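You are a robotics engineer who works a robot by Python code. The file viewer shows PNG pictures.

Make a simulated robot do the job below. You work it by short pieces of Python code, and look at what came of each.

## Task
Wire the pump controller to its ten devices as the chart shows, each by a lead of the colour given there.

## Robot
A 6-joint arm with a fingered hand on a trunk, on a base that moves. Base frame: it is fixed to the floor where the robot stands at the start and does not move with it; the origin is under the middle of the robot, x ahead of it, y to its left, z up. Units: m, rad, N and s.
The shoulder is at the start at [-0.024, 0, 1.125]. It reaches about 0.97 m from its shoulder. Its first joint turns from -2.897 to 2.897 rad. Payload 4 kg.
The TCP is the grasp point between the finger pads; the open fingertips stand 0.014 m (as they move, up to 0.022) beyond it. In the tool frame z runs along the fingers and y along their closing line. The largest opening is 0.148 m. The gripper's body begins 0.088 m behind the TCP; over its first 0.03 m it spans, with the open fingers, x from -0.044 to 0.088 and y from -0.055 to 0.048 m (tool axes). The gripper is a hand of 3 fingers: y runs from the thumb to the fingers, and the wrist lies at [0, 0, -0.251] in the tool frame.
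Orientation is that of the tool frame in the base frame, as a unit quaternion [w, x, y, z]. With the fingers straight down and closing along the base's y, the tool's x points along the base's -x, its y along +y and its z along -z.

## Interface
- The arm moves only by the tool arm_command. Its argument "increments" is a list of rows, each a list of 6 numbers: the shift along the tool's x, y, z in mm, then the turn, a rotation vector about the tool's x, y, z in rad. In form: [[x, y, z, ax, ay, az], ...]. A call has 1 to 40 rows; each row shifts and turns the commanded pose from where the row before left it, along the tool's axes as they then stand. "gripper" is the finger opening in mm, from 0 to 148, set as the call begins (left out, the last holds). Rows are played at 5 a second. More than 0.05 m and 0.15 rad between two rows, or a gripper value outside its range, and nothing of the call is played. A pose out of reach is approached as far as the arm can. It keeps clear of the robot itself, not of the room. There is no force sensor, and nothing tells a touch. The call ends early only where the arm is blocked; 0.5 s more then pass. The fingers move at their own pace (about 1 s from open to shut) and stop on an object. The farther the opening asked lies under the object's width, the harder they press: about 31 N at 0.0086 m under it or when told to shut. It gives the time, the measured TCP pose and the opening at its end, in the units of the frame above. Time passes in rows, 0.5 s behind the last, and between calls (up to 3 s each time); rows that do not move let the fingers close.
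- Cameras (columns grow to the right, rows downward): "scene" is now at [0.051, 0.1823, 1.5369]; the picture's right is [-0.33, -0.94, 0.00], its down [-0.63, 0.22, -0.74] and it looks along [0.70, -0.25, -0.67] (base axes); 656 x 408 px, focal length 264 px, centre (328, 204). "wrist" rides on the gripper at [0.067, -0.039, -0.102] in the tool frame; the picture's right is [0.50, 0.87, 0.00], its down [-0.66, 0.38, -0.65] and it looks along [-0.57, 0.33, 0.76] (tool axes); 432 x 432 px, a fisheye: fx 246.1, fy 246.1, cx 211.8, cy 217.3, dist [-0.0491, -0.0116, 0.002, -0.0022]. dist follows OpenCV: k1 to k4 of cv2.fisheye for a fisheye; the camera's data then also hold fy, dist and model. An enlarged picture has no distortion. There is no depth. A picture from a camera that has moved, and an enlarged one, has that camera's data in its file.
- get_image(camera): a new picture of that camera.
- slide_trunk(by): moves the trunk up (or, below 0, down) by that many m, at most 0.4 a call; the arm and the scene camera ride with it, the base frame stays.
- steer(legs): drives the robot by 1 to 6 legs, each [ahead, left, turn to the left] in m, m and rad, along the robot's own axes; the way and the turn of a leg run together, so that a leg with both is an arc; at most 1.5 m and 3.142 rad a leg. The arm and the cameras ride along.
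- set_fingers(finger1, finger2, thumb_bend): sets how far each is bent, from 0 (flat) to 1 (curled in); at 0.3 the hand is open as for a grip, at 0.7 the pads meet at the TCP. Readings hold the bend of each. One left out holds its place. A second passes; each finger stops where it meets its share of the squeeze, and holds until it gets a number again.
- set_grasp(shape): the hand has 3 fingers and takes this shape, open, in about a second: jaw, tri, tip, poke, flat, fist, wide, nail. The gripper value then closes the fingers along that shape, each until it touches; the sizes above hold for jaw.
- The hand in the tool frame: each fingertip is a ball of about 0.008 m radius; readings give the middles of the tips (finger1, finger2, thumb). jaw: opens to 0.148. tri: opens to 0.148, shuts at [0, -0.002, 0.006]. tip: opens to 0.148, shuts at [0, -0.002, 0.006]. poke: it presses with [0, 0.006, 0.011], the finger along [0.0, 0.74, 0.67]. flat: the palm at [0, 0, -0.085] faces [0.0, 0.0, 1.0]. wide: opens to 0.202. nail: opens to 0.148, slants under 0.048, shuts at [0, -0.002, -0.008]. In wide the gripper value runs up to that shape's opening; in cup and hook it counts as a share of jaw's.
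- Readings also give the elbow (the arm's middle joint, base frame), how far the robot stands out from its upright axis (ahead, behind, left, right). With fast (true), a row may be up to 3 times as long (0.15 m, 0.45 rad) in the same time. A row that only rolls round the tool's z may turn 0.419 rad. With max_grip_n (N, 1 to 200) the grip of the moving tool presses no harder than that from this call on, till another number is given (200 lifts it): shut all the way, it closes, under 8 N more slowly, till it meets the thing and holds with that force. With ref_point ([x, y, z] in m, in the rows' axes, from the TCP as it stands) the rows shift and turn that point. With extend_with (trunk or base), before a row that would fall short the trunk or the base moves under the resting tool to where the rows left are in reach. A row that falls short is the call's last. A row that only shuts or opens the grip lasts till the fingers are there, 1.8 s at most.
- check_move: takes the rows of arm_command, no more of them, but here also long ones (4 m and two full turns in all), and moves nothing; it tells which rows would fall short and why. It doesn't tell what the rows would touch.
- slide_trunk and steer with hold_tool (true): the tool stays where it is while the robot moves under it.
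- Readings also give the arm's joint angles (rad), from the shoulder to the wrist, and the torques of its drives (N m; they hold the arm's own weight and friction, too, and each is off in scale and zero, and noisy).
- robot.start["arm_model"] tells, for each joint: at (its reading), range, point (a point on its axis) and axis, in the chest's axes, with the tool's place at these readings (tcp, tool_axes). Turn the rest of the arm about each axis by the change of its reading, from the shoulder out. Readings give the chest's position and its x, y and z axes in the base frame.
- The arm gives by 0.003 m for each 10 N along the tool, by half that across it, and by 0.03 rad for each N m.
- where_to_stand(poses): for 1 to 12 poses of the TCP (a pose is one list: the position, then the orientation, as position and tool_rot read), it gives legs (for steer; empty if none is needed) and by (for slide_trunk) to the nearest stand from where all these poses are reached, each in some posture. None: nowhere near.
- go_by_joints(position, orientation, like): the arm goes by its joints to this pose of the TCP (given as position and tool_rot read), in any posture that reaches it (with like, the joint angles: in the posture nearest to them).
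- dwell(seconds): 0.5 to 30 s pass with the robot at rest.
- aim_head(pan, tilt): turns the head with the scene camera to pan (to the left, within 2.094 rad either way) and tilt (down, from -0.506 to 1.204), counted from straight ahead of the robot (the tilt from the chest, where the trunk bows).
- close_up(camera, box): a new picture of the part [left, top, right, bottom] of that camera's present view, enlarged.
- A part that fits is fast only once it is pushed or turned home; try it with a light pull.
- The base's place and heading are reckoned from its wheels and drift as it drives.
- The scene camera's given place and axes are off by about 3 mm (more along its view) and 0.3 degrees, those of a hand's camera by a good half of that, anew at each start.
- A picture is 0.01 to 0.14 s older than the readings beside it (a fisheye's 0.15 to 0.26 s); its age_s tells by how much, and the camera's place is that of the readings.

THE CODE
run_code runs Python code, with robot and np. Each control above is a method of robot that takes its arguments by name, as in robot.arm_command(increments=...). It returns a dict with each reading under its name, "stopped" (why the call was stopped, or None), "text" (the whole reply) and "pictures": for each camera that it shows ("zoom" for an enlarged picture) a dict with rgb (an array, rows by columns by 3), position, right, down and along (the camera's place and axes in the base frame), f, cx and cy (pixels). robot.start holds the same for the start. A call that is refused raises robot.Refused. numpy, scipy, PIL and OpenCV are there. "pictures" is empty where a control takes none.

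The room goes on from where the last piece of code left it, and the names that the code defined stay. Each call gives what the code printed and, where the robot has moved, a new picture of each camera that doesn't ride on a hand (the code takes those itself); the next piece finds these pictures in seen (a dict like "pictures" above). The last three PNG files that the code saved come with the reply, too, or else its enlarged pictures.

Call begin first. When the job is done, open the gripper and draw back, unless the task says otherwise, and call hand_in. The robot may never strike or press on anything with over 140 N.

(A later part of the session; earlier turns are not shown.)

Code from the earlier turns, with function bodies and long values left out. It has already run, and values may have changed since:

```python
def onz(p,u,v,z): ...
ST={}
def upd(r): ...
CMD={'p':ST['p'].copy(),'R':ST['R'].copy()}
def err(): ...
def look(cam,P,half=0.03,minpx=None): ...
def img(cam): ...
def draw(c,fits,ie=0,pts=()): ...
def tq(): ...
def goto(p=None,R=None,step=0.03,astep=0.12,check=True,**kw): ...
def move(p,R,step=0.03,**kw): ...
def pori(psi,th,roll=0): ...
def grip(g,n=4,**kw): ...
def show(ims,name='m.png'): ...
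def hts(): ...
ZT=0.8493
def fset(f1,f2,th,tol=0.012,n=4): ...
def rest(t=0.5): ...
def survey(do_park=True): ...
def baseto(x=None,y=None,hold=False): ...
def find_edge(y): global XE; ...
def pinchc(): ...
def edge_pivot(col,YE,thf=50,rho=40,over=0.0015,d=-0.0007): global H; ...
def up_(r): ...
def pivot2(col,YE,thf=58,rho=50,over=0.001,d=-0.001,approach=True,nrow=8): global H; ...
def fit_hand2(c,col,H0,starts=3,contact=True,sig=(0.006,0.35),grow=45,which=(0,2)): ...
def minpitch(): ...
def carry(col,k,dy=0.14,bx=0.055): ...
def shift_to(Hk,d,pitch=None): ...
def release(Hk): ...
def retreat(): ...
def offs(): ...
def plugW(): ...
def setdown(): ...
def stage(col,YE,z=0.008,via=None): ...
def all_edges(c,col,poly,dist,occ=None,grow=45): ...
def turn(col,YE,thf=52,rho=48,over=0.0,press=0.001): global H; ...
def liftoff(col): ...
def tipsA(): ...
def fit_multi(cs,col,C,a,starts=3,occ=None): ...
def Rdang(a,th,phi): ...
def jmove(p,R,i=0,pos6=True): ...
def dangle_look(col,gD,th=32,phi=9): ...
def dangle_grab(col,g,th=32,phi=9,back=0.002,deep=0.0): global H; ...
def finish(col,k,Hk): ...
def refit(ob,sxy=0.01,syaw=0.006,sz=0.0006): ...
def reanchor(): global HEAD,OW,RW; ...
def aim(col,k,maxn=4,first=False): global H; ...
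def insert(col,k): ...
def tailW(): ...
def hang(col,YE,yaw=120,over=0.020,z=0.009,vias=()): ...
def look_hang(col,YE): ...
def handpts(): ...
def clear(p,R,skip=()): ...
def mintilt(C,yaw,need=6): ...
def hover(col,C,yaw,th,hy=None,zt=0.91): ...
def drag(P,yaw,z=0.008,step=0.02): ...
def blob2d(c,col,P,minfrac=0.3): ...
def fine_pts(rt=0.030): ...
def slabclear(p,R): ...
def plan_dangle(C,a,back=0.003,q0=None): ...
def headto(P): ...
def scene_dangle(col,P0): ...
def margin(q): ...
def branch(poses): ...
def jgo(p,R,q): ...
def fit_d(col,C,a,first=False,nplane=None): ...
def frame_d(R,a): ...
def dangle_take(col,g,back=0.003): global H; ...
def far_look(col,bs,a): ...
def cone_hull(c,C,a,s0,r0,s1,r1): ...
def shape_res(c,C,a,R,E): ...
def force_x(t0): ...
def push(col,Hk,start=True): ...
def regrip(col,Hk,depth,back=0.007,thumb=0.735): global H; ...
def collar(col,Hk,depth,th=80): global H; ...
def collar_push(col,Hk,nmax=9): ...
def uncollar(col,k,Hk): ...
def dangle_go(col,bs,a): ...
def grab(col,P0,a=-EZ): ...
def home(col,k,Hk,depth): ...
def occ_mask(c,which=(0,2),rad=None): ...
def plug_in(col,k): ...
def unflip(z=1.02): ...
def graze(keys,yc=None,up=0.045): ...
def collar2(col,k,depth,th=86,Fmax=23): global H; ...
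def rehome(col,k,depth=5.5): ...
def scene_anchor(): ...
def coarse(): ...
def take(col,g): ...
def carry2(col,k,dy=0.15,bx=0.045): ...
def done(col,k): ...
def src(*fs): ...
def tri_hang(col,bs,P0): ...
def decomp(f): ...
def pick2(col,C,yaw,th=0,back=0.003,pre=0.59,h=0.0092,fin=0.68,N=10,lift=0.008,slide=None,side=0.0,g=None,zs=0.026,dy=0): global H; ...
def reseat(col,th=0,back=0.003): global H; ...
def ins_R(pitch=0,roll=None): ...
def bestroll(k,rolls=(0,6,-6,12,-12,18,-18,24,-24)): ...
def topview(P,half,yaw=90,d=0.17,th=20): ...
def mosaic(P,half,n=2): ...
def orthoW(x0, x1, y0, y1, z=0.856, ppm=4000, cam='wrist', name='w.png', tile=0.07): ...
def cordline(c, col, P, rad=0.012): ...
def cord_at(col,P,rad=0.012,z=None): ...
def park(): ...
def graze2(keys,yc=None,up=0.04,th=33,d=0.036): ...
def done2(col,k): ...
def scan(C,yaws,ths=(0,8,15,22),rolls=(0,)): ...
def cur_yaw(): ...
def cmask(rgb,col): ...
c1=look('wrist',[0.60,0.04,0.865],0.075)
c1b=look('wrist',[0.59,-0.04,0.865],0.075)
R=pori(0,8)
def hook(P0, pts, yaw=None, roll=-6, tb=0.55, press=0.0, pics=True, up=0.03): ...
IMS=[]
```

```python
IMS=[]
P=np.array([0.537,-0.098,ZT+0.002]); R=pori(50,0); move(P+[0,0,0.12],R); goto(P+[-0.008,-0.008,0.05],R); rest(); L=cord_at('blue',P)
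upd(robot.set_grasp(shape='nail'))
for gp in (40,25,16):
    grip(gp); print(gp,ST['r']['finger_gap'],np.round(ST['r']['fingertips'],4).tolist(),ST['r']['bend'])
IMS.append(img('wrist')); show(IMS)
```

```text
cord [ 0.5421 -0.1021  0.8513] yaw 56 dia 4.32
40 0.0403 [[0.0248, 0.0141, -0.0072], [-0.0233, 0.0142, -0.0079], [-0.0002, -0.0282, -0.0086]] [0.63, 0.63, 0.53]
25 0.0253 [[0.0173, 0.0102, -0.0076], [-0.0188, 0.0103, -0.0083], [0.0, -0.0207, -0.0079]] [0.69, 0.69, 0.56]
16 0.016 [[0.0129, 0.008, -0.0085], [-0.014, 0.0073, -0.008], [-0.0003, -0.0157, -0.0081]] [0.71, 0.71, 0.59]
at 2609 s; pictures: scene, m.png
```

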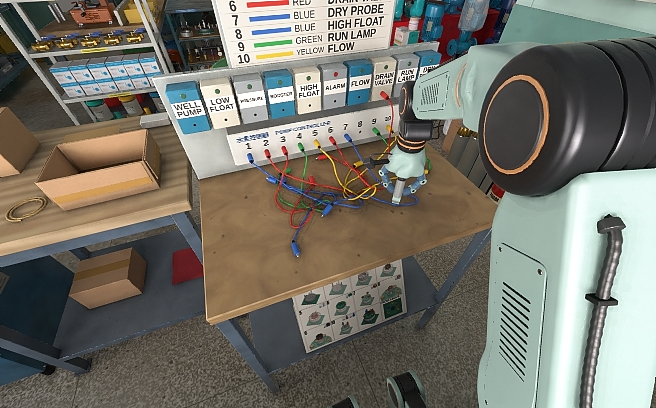

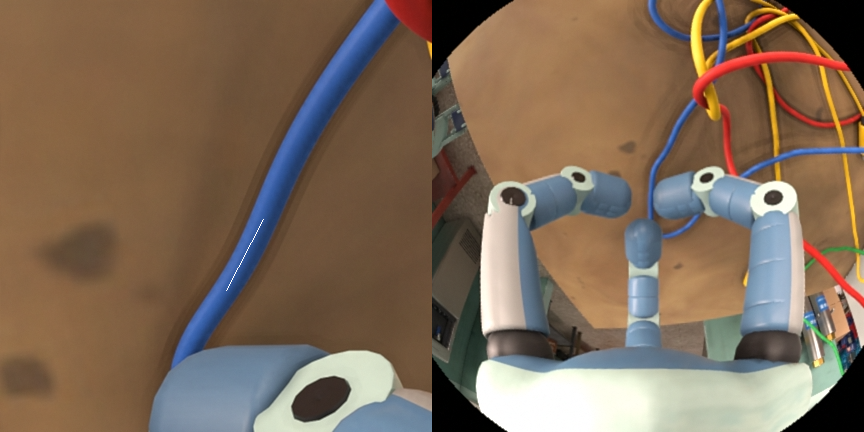

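```python
IMS=[]
R=pori(56,0); PK=np.array([0,-0.003,-0.008]); tgt=np.r_[L['P'][:2],ZT+0.0085]
goto(tgt+[0,0,0.014]-R@PK,R); rest(); e=CMD['p']-ST['p']; IMS.append(look('wrist',tgt,0.03))
goto(tgt+[0,0,0.003]-R@PK+0.7*e,R,step=0.004,check=False); print(np.round(err()[0],1),hts())
for i in range(3):
    goto(CMD['p']-[0,0,0.0015],check=False); print(np.round(err()[0],1),hts())
    if err()[0][2]+e[2]*1e3>0.9: break
IMS.append(look('wrist',tgt,0.03))
grip(0,max_grip_n=5); print(ST['r']['finger_gap'],hts(),np.round(ST['r']['fingertips'],4).tolist()); IMS.append(look('wrist',tgt,0.03))
goto(CMD['p']+[0,0,0.03],step=0.008); rest(); IMS.append(img('wrist')); print(ST['r']['finger_gap']); show(IMS)
```

```text
[-2.3 -0.9 -0.2] [11.4 11.3 11.5]
[-1.6 -0.5  1.9] [12.  12.  12.1]
0.0 [11.1 10.6  9.7] [[0.0082, 0.0053, -0.0055], [-0.0078, 0.0048, -0.0064], [-0.0001, -0.0069, -0.0069]]
0.0
at 2615 s; pictures: scene, m.png
```

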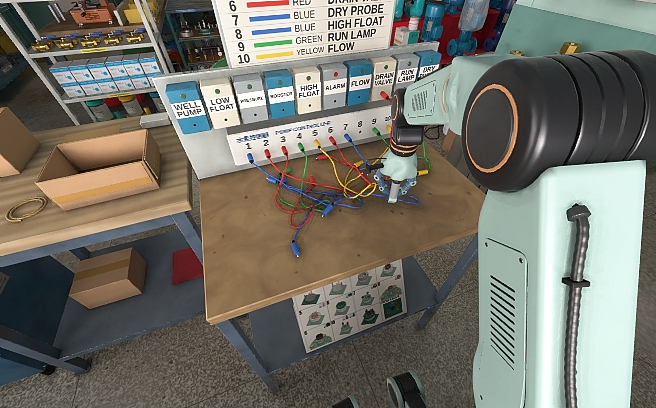

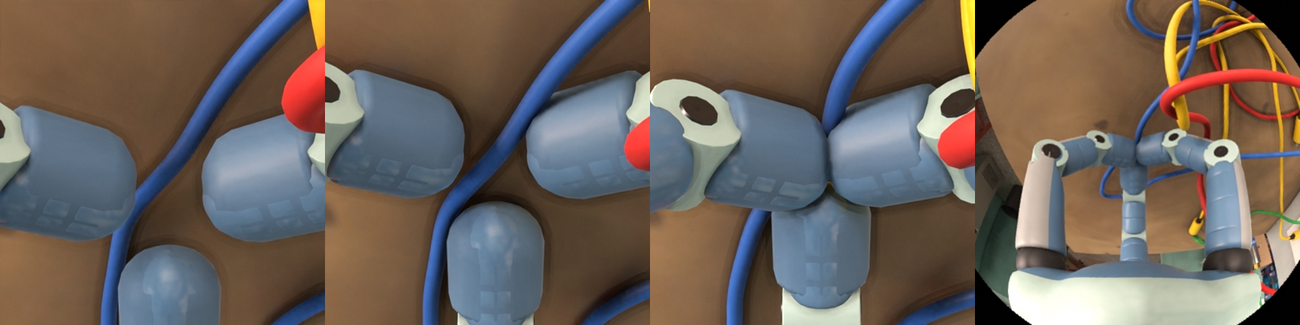

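```python
IMS=[]
goto(CMD['p']+[-0.012,-0.012,0.01]); rest(); L=cord_at('blue',np.r_[tgt[:2],ZT+0.002]); IMS=[]
tgt=np.r_[L['P'][:2],ZT+0.0125]; PK=np.array([0,-0.002,-0.0065])
goto(tgt+[0,0,0.01]-R@PK,R); rest(); e=CMD['p']-ST['p']; e0=err()[0][2]
goto(tgt-R@PK+0.7*e,R,step=0.004,check=False); print(np.round(err()[0],1),hts())
for i in range(4):
    if err()[0][2]-e0>1.8: break
    goto(CMD['p']-[0,0,0.001],check=False); print(np.round(err()[0],1),hts())
IMS.append(img('wrist'))
for i in range(3):
    goto(CMD['p']+[-0.028,-0.024,0],step=0.008,check=False); print(np.round(err()[0],1),hts()); IMS.append(img('wrist'))
show(IMS)
```

```text
cord [ 0.5483 -0.1075  0.8513] yaw 54 dia 5.95
[-1.4 -0.3  0.9] [12.9 12.4 12.1]
[-0.3 -2.4  0.6] [11.6 11.1 10.8]
[-0.8 -0.1  0.1] [10.1  9.6  9.3]
[-1.3 -0.6 -0.5] [8.5 8.  7.7]
[-1.  -1.9  0.7] [8.7 8.2 7.9]
[-1.7 -0.5  1.1] [ 9.1 10.4  8.3]
[-1.4 -0.6  0.1] [8.1 9.4 7.3]
[-1.8 -1.7  1.1] [ 9.1 10.4  8.3]
at 2625 s; pictures: scene, m.png
```

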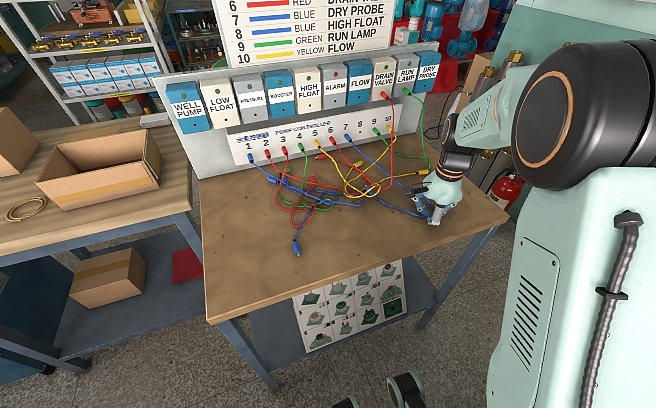

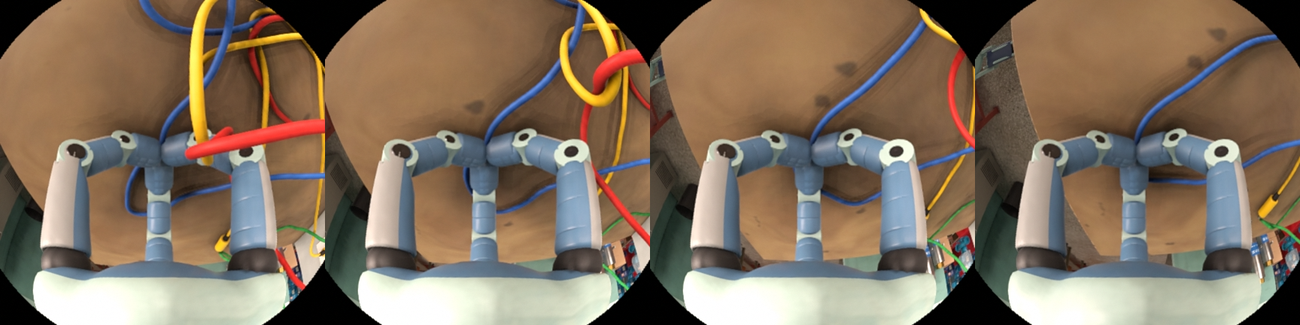

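```python
IMS=[]
goto(CMD['p']+[0,0,0.02],step=0.008); rest(); IMS.append(img('wrist')); IMS.append(look('wrist',ST['p'],0.035)); IMS.append(look('scene',[0.57,-0.04,0.86],0.12)); show(IMS)
```

```text
at 2628 s; pictures: scene, m.png
```

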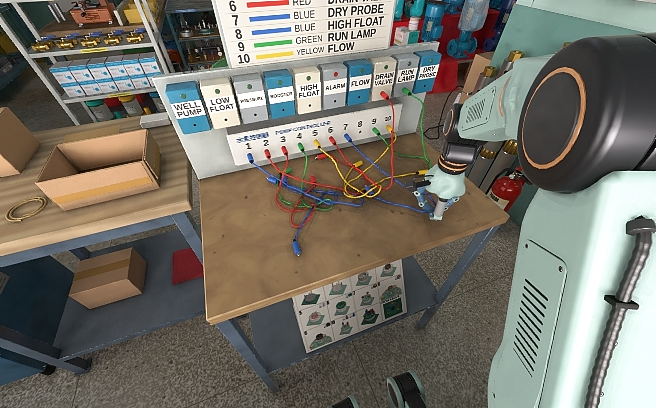

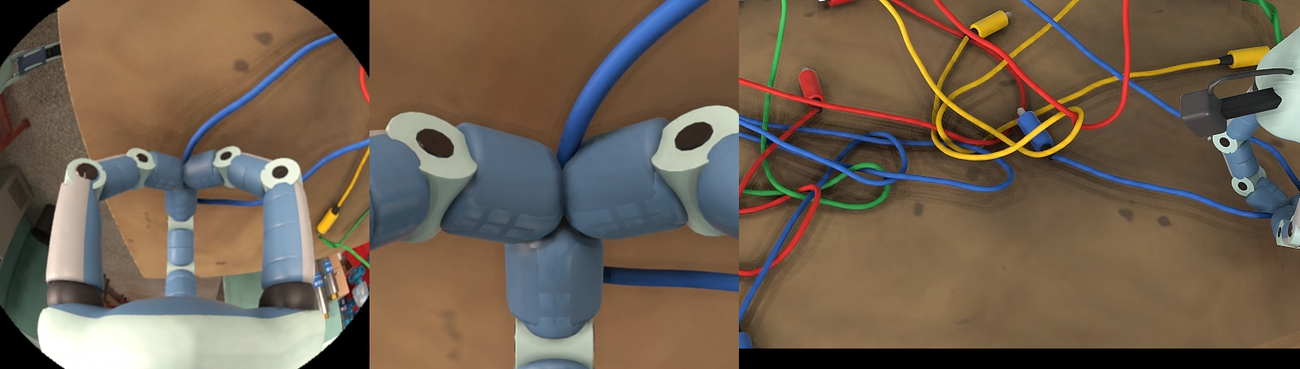

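```python
IMS=[]
print(np.round(CMD['p'],3))
goto([0.465,-0.225,CMD['p'][2]-0.008],step=0.012); goto([0.50,-0.285,CMD['p'][2]],step=0.012); IMS.append(img('wrist'))
grip(22); goto(CMD['p']+[0,0,0.08]); IMS.append(img('wrist')); show(IMS); b=survey()
```

```text
[ 0.465 -0.179  0.87 ]
red [0.709 0.066] -8 1611
red [ 0.709 -0.082] 24 902
red [ 0.67 -0.09] 4 671
blue [0.757 0.179] 16 1784
blue [0.643 0.038] 67 909
blue [ 0.571 -0.104] -1 1370
blue [0.493 0.179] 179 1170
green [0.782 0.125] 154 725
green [ 0.678 -0.318] 176 737
yellow [ 0.737 -0.097] 114 1526
yellow [ 0.662 -0.022] 143 729
yellow [ 0.629 -0.269] -88 1810
yellow [ 0.608 -0.012] 46 652
at 2639 s; pictures: scene, m.png, o.png
```

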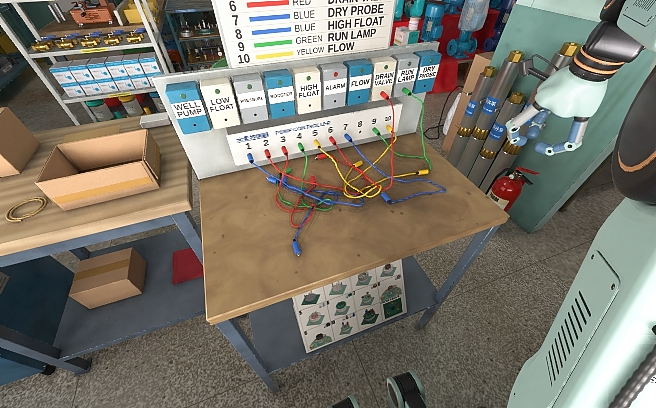

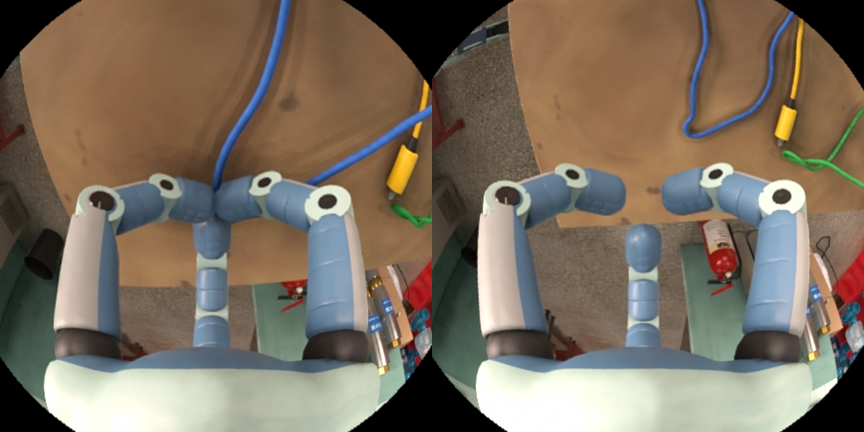

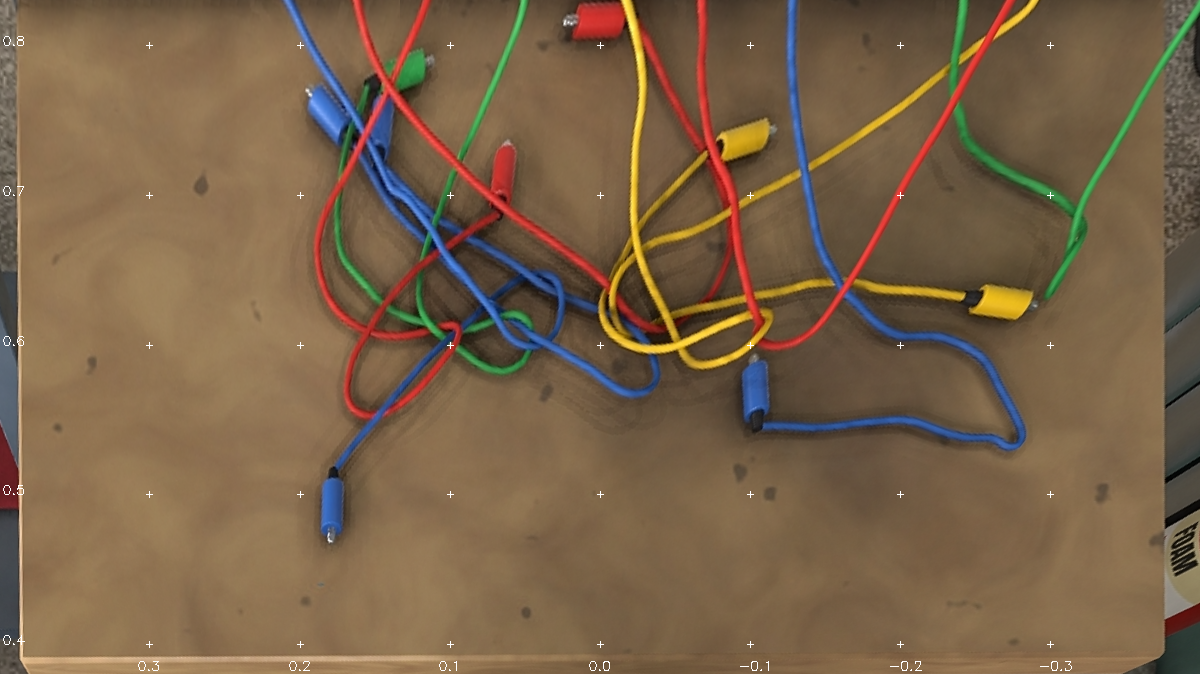

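```python
PN=np.array([0,-0.003,-0.008])
def nail(gp=16):
    if ST['r']['shape']!='nail' or np.array(ST['r']['fingertips'])[2,2]>-0.004:
        upd(robot.set_grasp(shape='nail'))
    grip(gp,max_grip_n=5)
def cpinch(col,P,yaw,h=0.002,lift=0.015,gp=16,N=5,fixyaw=False,zapp=0.10):
    P=np.array([P[0],P[1],ZT+h]); R=pori(yaw,0); nail(gp)
    if CMD['p'][2]<0.93 and np.linalg.norm(CMD['p'][:2]-P[:2])>0.05: goto([CMD['p'][0],CMD['p'][1],0.95])
    if zapp: move(P+[0,0,zapp]-R@PN,R)
    goto(P+[0,0,0.035]-R[:,0]*0.006-R@PN,R,step=0.015); rest(); L=cord_at(col,P)
    if L is None: return False
    y=np.degrees(np.arctan2(L['t'][1],L['t'][0])); y=y+180*round((yaw-y)/180)
    if not fixyaw: R=pori(yaw+np.clip(y-yaw,-25,25),0)
    tgt=np.r_[L['P'][:2],ZT+0.0085+max(0,h-0.008)]
    goto(tgt+[0,0,0.014]-R@PN,R,step=0.01); rest(); e=CMD['p']-ST['p']; e0=err()[0][2]; L2=cord_at(col,np.r_[L['P'][:2],ZT+h],0.007)
    if L2 is not None: tgt[:2]=L2['P'][:2]
    goto(tgt+[0,0,0.003]-R@PN+0.7*e,R,step=0.004,check=False)
    for i in range(4):
        if err()[0][2]-e0>1.0 or min(hts())<(tgt[2]-ZT)*1e3+0.3: break
        goto(CMD['p']-[0,0,0.0013],check=False)
    print(' down',np.round(err()[0],1),hts()); grip(0,max_grip_n=N); print(' shut',hts())
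    goto(CMD['p']+[0,0,lift],step=0.006); rest(); IMS.append(look('wrist',ST['p']+ST['R']@PN,0.035)); return True
IMS=[]
cpinch('blue',[0.577,0.004],240); IMS.append(img('wrist')); show(IMS)
```

```text
at 2649 s; pictures: scene, m.png
```

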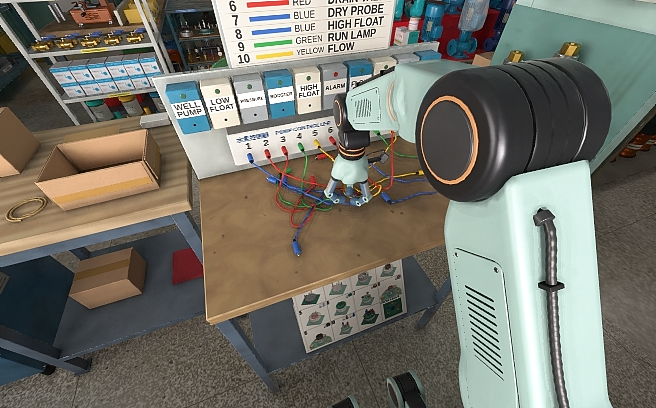

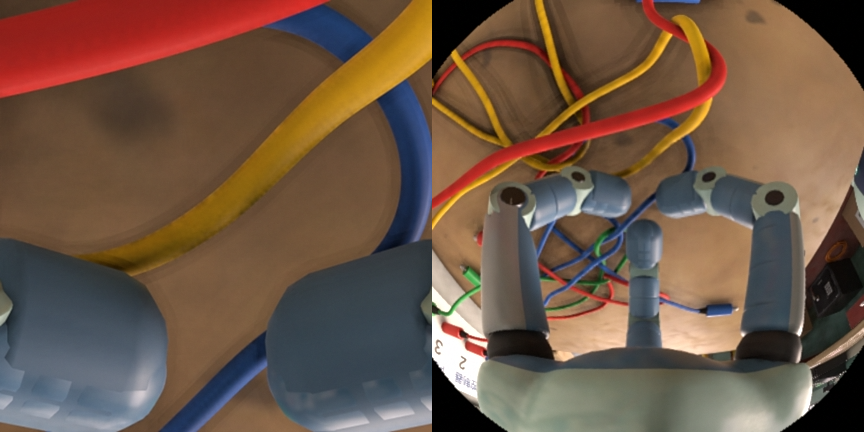

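```python
c=IMS[0]
for nm,(u,v) in dict(b1=(185,425),b2=(250,360),b3=(402,235),b4=(405,130),b5=(330,30),y1=(120,262),y2=(260,180)).items(): print(nm,np.round(onz(c,u,v,ZT+0.002),4))
print(np.round(c['position'],3),np.round(ST['p'],3))
c=img('wrist'); IMS=[draw(c,[],pts=[[0.575,0.02,ZT+.002],[0.585,0.04,ZT+.002]]),look('wrist',[0.58,0.03,ZT],0.05)]; show(IMS)
```

```text
b1 [0.5823 0.0419 0.8513]
b2 [0.5714 0.0279 0.8513]
b3 [0.5493 0.0048 0.8513]
b4 [ 0.5509 -0.0115  0.8513]
b5 [ 0.5623 -0.025   0.8513]
y1 [0.5915 0.0094 0.8513]
y2 [ 0.5707 -0.0041  0.8513]
[ 0.577 -0.069  0.982] [0.577 0.01  0.879]
at 2649 s; pictures: m.png
```

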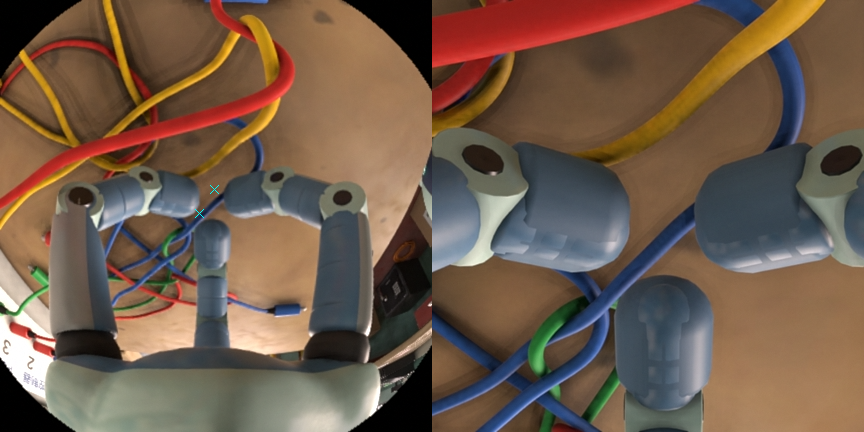

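```python
def cord3(col,P,rad=0.012):
    L=cord_at(col,P,rad)
    if L is None: return None
    Q=L['o']+(L['P']-L['o'])*0.00425/L['dia']
    if Q[2]<ZT+0.0035: Q=L['o']+L['d']*(ZT+0.002-L['o'][2])/L['d'][2]
    L['Q']=Q; print('   by width',np.round(Q,4),'h %.1f'%((Q[2]-ZT)*1e3)); return L
def cpinch(col,P,yaw,h=0.002,lift=0.015,gp=18,N=5,fixyaw=False,zapp=0.10,rad=0.014):
    P=np.array([P[0],P[1],ZT+h]); R=pori(yaw,0); nail(gp)
    if CMD['p'][2]<0.93 and np.linalg.norm(CMD['p'][:2]-P[:2])>0.05: goto([CMD['p'][0],CMD['p'][1],0.95])
    if zapp: move(P+[0,0,zapp]-R@PN,R)
    goto(P+[0,0,0.035]-R[:,0]*0.012+R[:,1]*0.008-R@PN,R,step=0.015); rest(); L=cord3(col,P,rad)
    if L is None: print(' no cord'); return False
    y=np.degrees(np.arctan2(L['t'][1],L['t'][0])); y=y+180*round((yaw-y)/180)
    if not fixyaw: R=pori(yaw+np.clip(y-yaw,-25,25),0)
    Q=L['Q']; tgt=np.r_[Q[:2],max(ZT+0.0085,Q[2]-0.001)]
    goto(tgt+[0,0,0.012]-R@PN,R,step=0.01); rest(); e=CMD['p']-ST['p']; e0=err()[0][2]; L2=cord3(col,Q,0.007)
    if L2 is not None and np.linalg.norm(L2['Q']-Q)<0.012: Q=L2['Q']; tgt=np.r_[Q[:2],max(ZT+0.0085,Q[2]-0.001)]
    goto(tgt+[0,0,0.003]-R@PN+0.7*e,R,step=0.004,check=False)
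    for i in range(4):
        if (err()[0][2]-e0>1.0 and i>0) or min(hts())<(tgt[2]-ZT)*1e3+0.3: break
        goto(CMD['p']-[0,0,0.0014],check=False)
    print(' down',np.round(err()[0],1),hts()); IMS.append(look('wrist',Q,0.035)); grip(0,max_grip_n=N); print(' shut',hts())
    goto(CMD['p']+[0,0,lift],step=0.006); rest(); IMS.append(look('wrist',ST['p']+ST['R']@PN,0.035)); return True
IMS=[]
cpinch('blue',[0.565,0.016],230,h=0.006,zapp=0); IMS.append(img('wrist')); show(IMS)
```

```text
cord [0.5669 0.0137 0.8553] yaw -137 dia 4.44
   by width [0.5661 0.0111 0.861 ] h 11.7
 cord [0.5654 0.0123 0.861 ] yaw -137 dia 4.14
   by width [0.566  0.0142 0.8583] h 9.0
 down [-0.7 -0.3  0.1] [7.8 8.6 8.4]
 shut [8.5 8.5 8.1]
at 2659 s; pictures: scene, m.png
```

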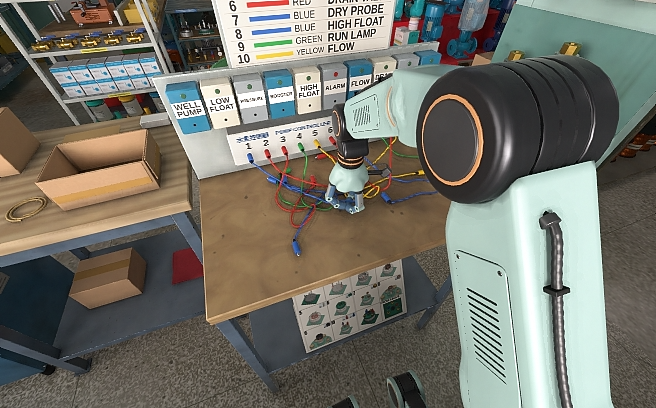

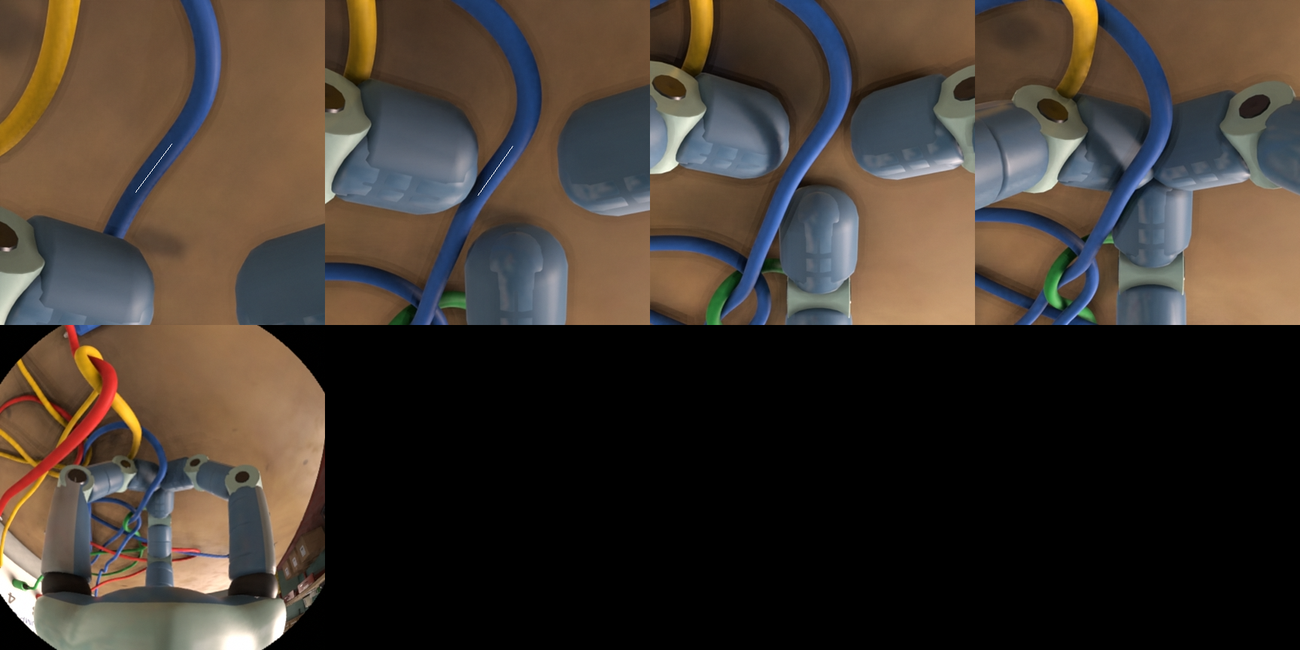

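```python
IMS=[]
headto([0.62,0.05])
for P in ([0.515,0.02],[0.465,0.01]):
    goto(np.r_[P,CMD['p'][2]],step=0.01); rest(); print(np.round(err()[0],1)); IMS.append(look('scene',[0.66,0.09,0.86],0.13))
show(IMS,'g.png'); show([img('wrist')])
```

```text
[-1.2 -0.   0.2]
[-1.4 -0.3  0.1]
at 2668 s; pictures: scene, g.png, m.png
```

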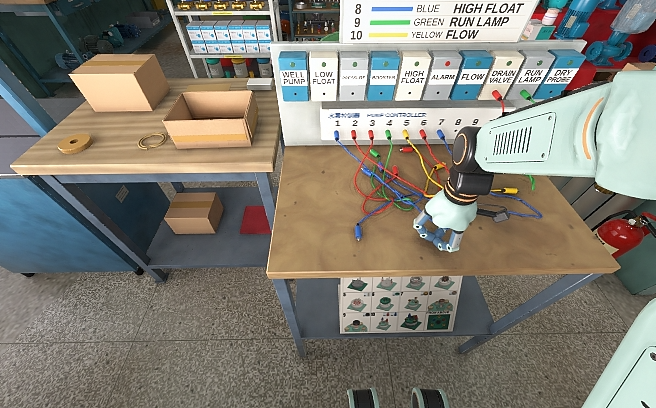

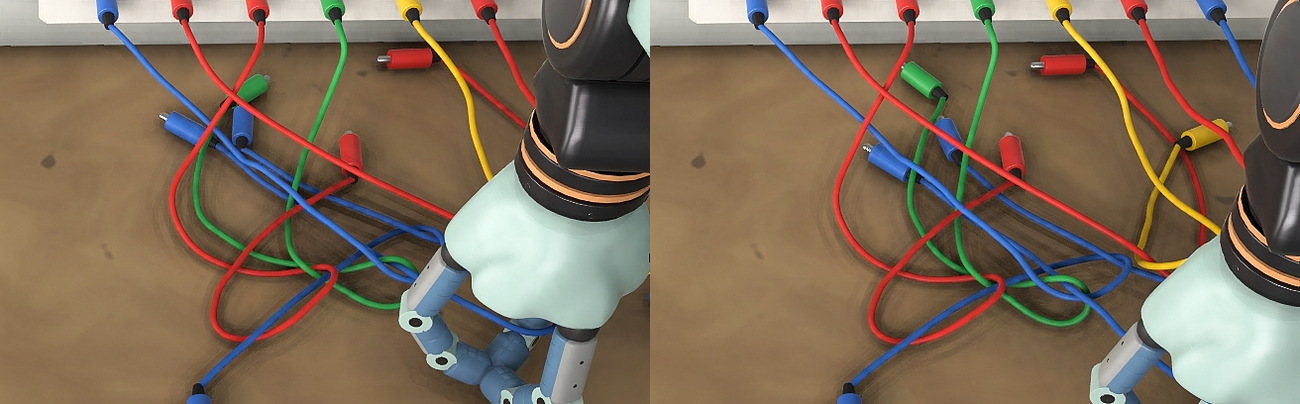

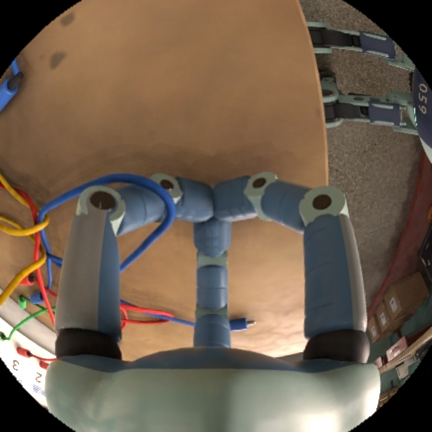

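```python
IMS=[]
for P in ([0.43,-0.04],[0.415,-0.10],[0.41,-0.15]):
    goto(np.r_[P,0.875],step=0.01); rest(); print(np.round(err()[0],1)); IMS.append(look('scene',[0.64,0.07,0.86],0.14))
IMS.append(img('wrist')); show(IMS[:2],'g.png'); show(IMS[2:])
```

```text
[-1.9 -0.   0.6]
[-1.3 -0.9 -0.2]
[ 0.2 -0.8  1.9]
at 2678 s; pictures: scene, g.png, m.png
```

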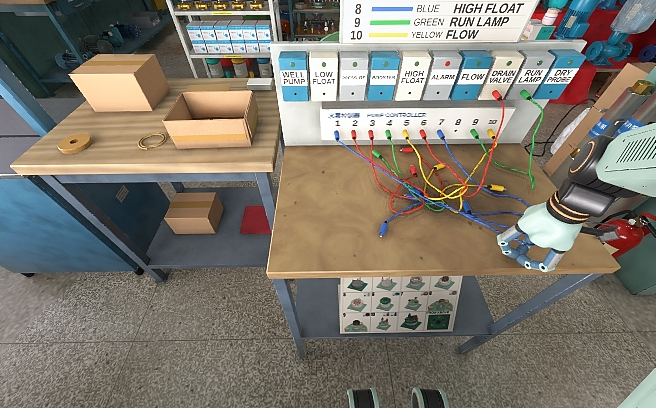

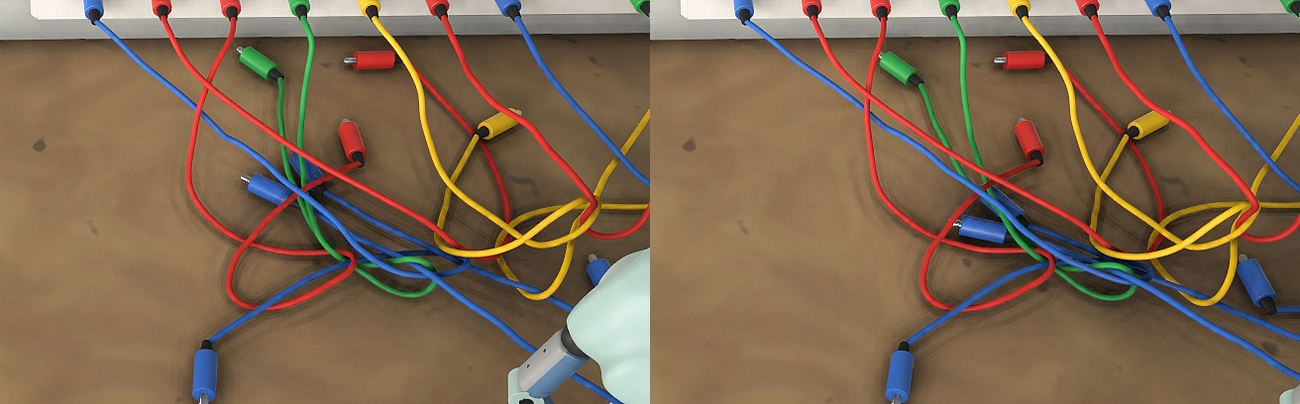

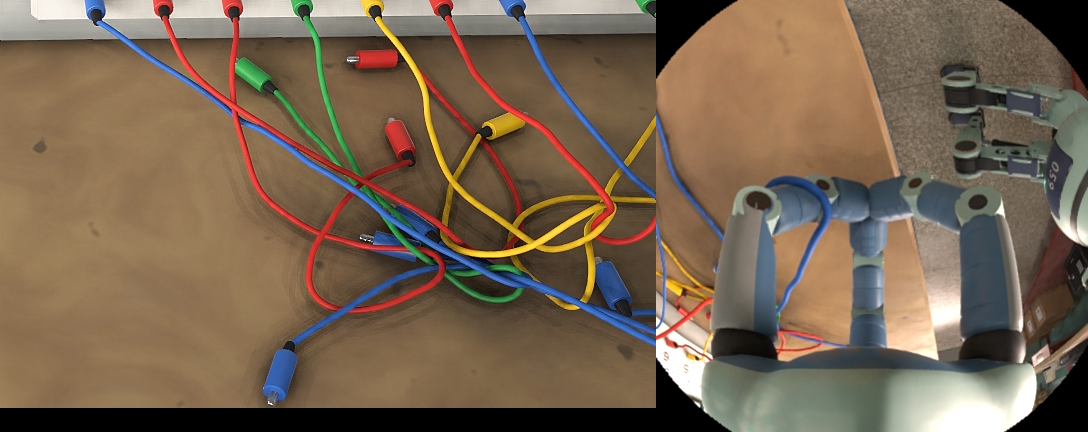

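```python
IMS=[]
goto([0.43,-0.125,0.868],step=0.01); grip(60); goto(CMD['p']+[0.0,0,0.03],step=0.01); IMS.append(img('wrist')); goto(CMD['p']+[0.0,0,0.07],step=0.015); IMS.append(img('wrist'))
move([0.50,0.0,0.985],pori(90,0)); move([0.56,0.02,0.985],pori(0,8)); rest()
orthoW(0.50,0.72,-0.12,0.17,ppm=4200); IMS.append(look('wrist',[0.61,0.04,0.86],0.05)); show(IMS)
```

```text
at 2693 s; pictures: scene, w.png, m.png
```

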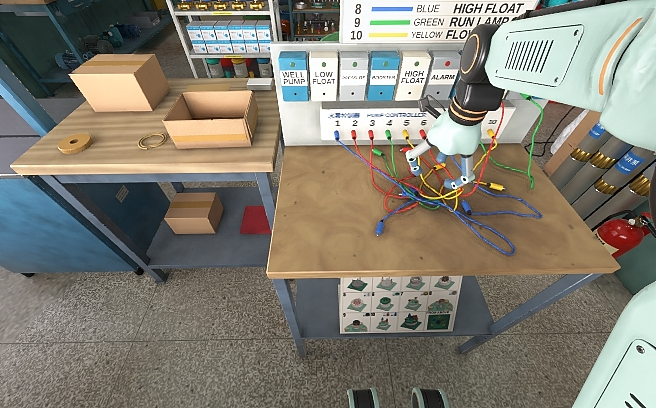

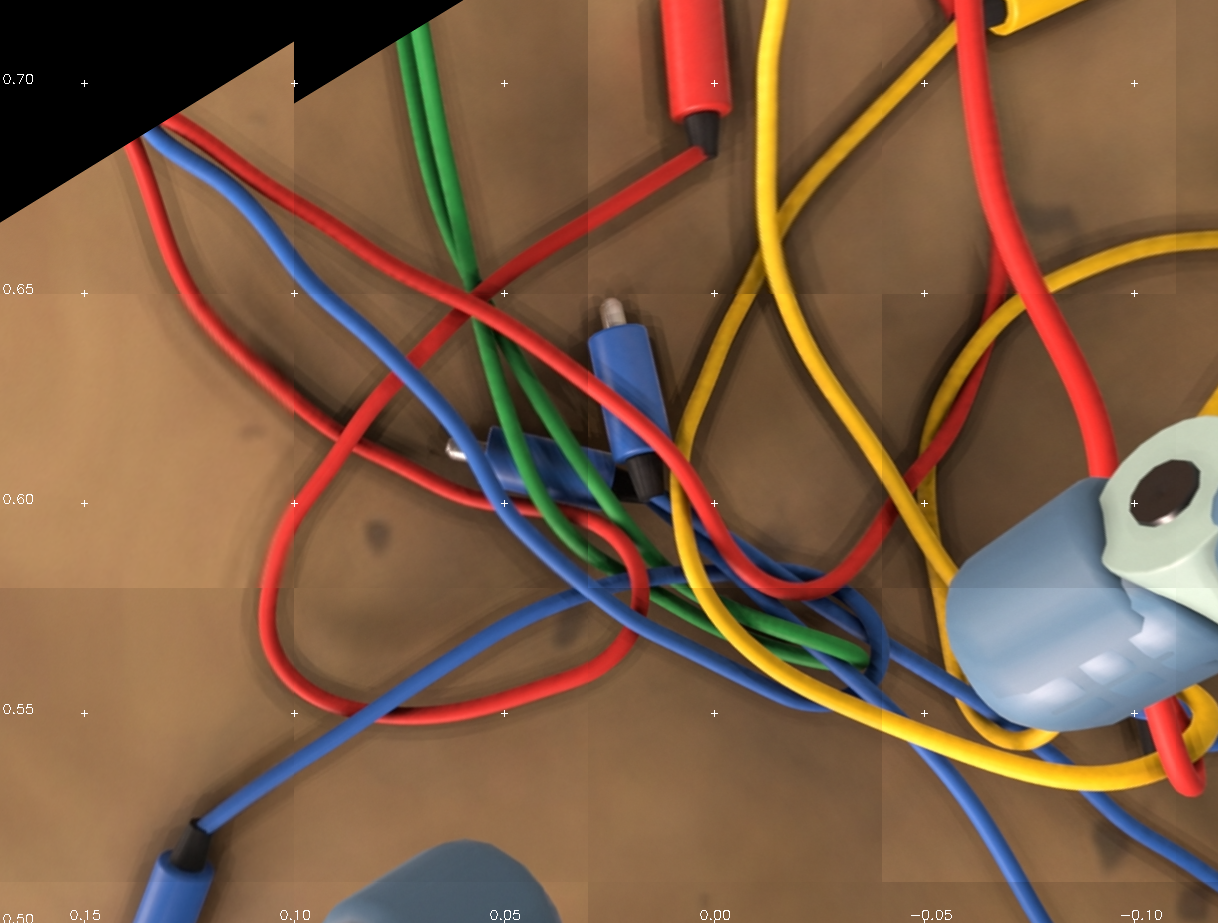

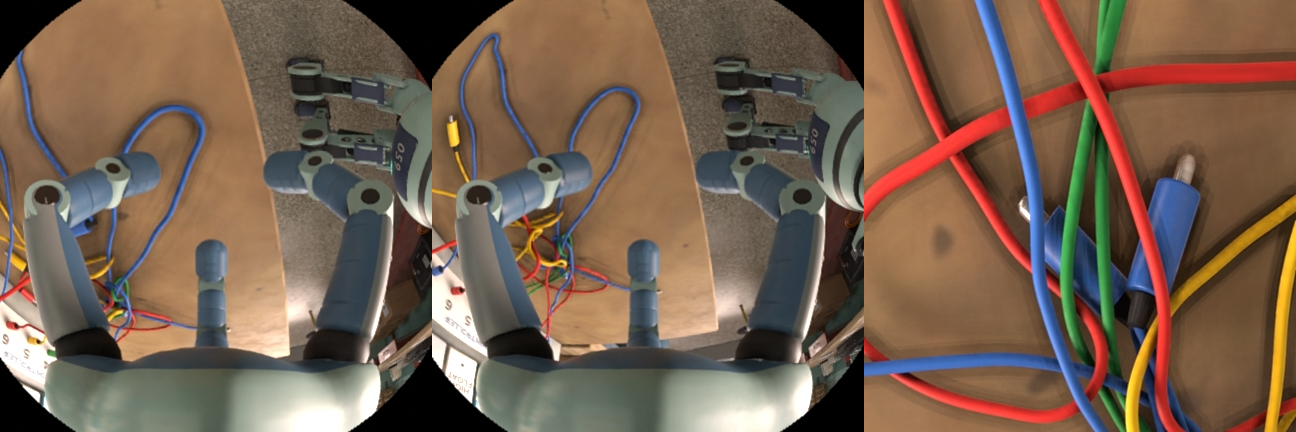

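```python
goto([0.525,-0.045,0.965],pori(0,8)); rest(); o1=orthoW(0.52,0.64,-0.10,0.07,z=0.858,ppm=7500,tile=0.045,name='w1.png')
move([0.57,-0.10,1.0],pori(90,5)); goto([0.59,-0.095,0.975]); rest(); o2=orthoW(0.52,0.64,-0.10,0.07,z=0.858,ppm=7500,tile=0.045,name='w2.png')
```

```text
at 2699 s; pictures: scene, w1.png, w2.png
```

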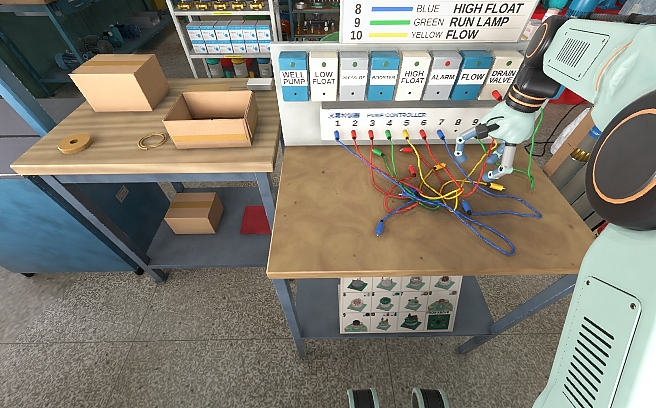

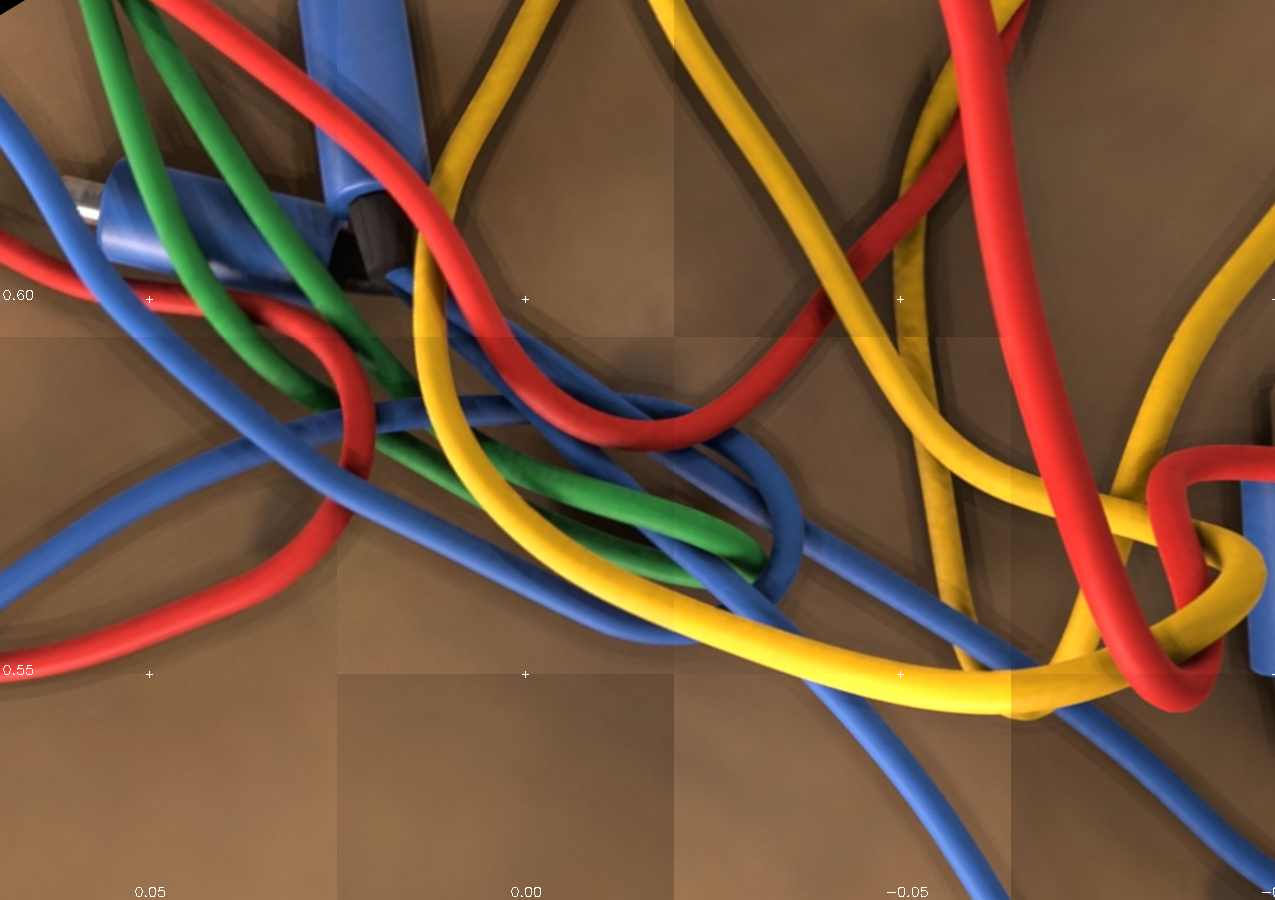

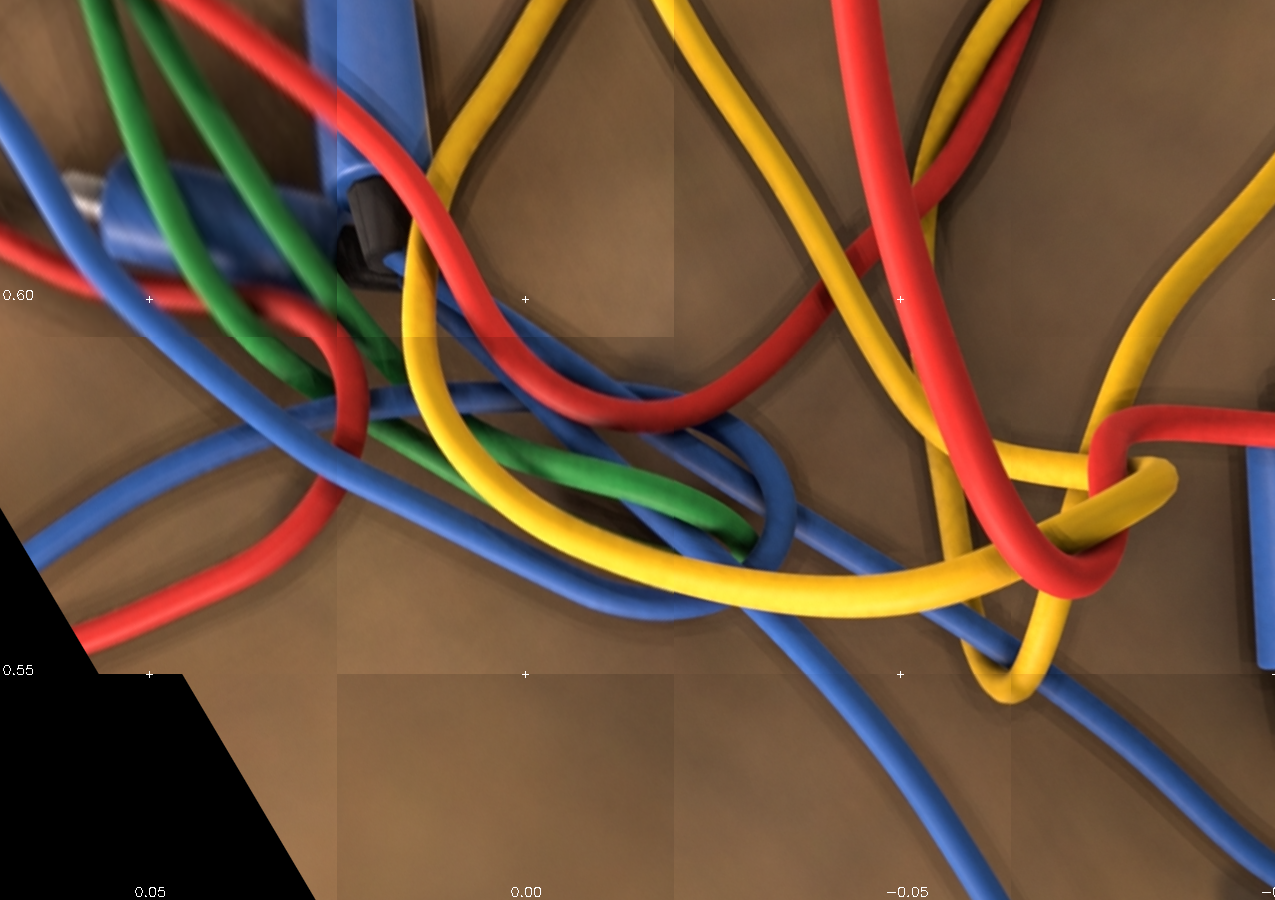

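```python
IMS=[]
goto([0.52,-0.13,1.0]); b=survey(); 
```

```text
red [ 0.808 -0.   ] -79 1773
red [0.713 0.004] 2 1316
blue [0.632 0.021] -139 610
blue [ 0.571 -0.103] -1 1357
blue [0.504 0.13 ] 160 1223
green [0.797 0.096] 38 1452
green [ 0.679 -0.326] 176 826
yellow [ 0.735 -0.093] -179 567
yellow [ 0.641 -0.213] -104 1812
at 2705 s; pictures: scene, o.png
```

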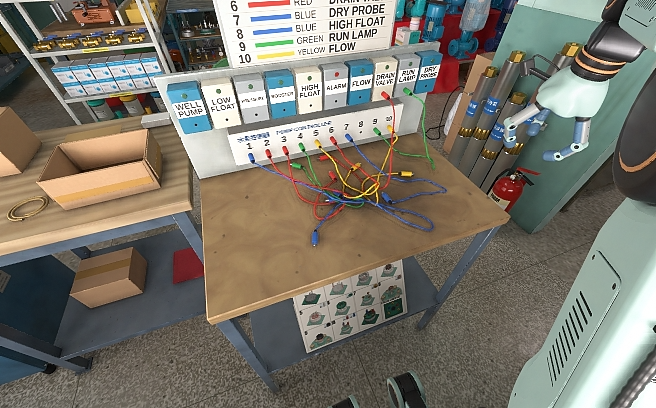

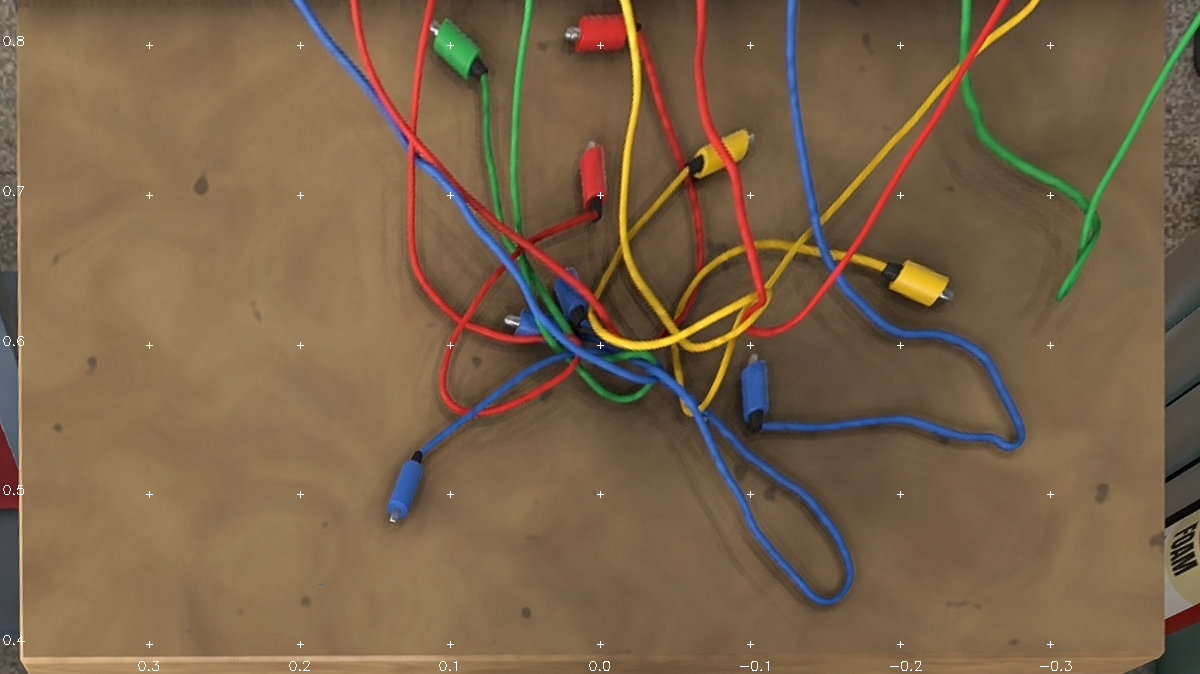

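```python
IMS=[]
cpinch('blue',[0.500,-0.132],45,lift=0.02); headto([0.6,0.0]); show(IMS,'g.png'); IMS=[]
t0=tq().copy()
for d in ([-0.018,-0.024,0.008],[-0.018,-0.024,0.008],[-0.015,-0.022,0.008]):
    goto(CMD['p']+d,step=0.008); rest(); print(np.round(err()[0],1),np.round(force_x(t0),1)); IMS.append(look('scene',[0.58,-0.02,0.86],0.08))
IMS.append(img('wrist')); show([np.vstack([IMS[0]['rgb'],IMS[2]['rgb']]),np.vstack([IMS[1]['rgb'],np.pad(IMS[3]['rgb'][:408],((0,0),(0,224),(0,0)))])])
```

```text
cord [ 0.5028 -0.134   0.8513] yaw 57 dia 4.19
   by width [ 0.5028 -0.134   0.8513] h 2.0
 cord [ 0.5033 -0.1344  0.8513] yaw 58 dia 3.92
   by width [ 0.5033 -0.1344  0.8513] h 2.0
 down [-1.1 -0.7  3.5] [10.1  9.6 10.3]
 shut [9.4 9.9 9.4]
[-0.2 -0.3  1.7] [ 0.1 -0.2 -0.1]
[-0.  -0.7  2.1] [-0.2 -0.6 -0.1]
[-1.1 -0.2  1.2] [-0.7 -1.3 -0.1]
at 2728 s; pictures: scene, g.png, m.png
```

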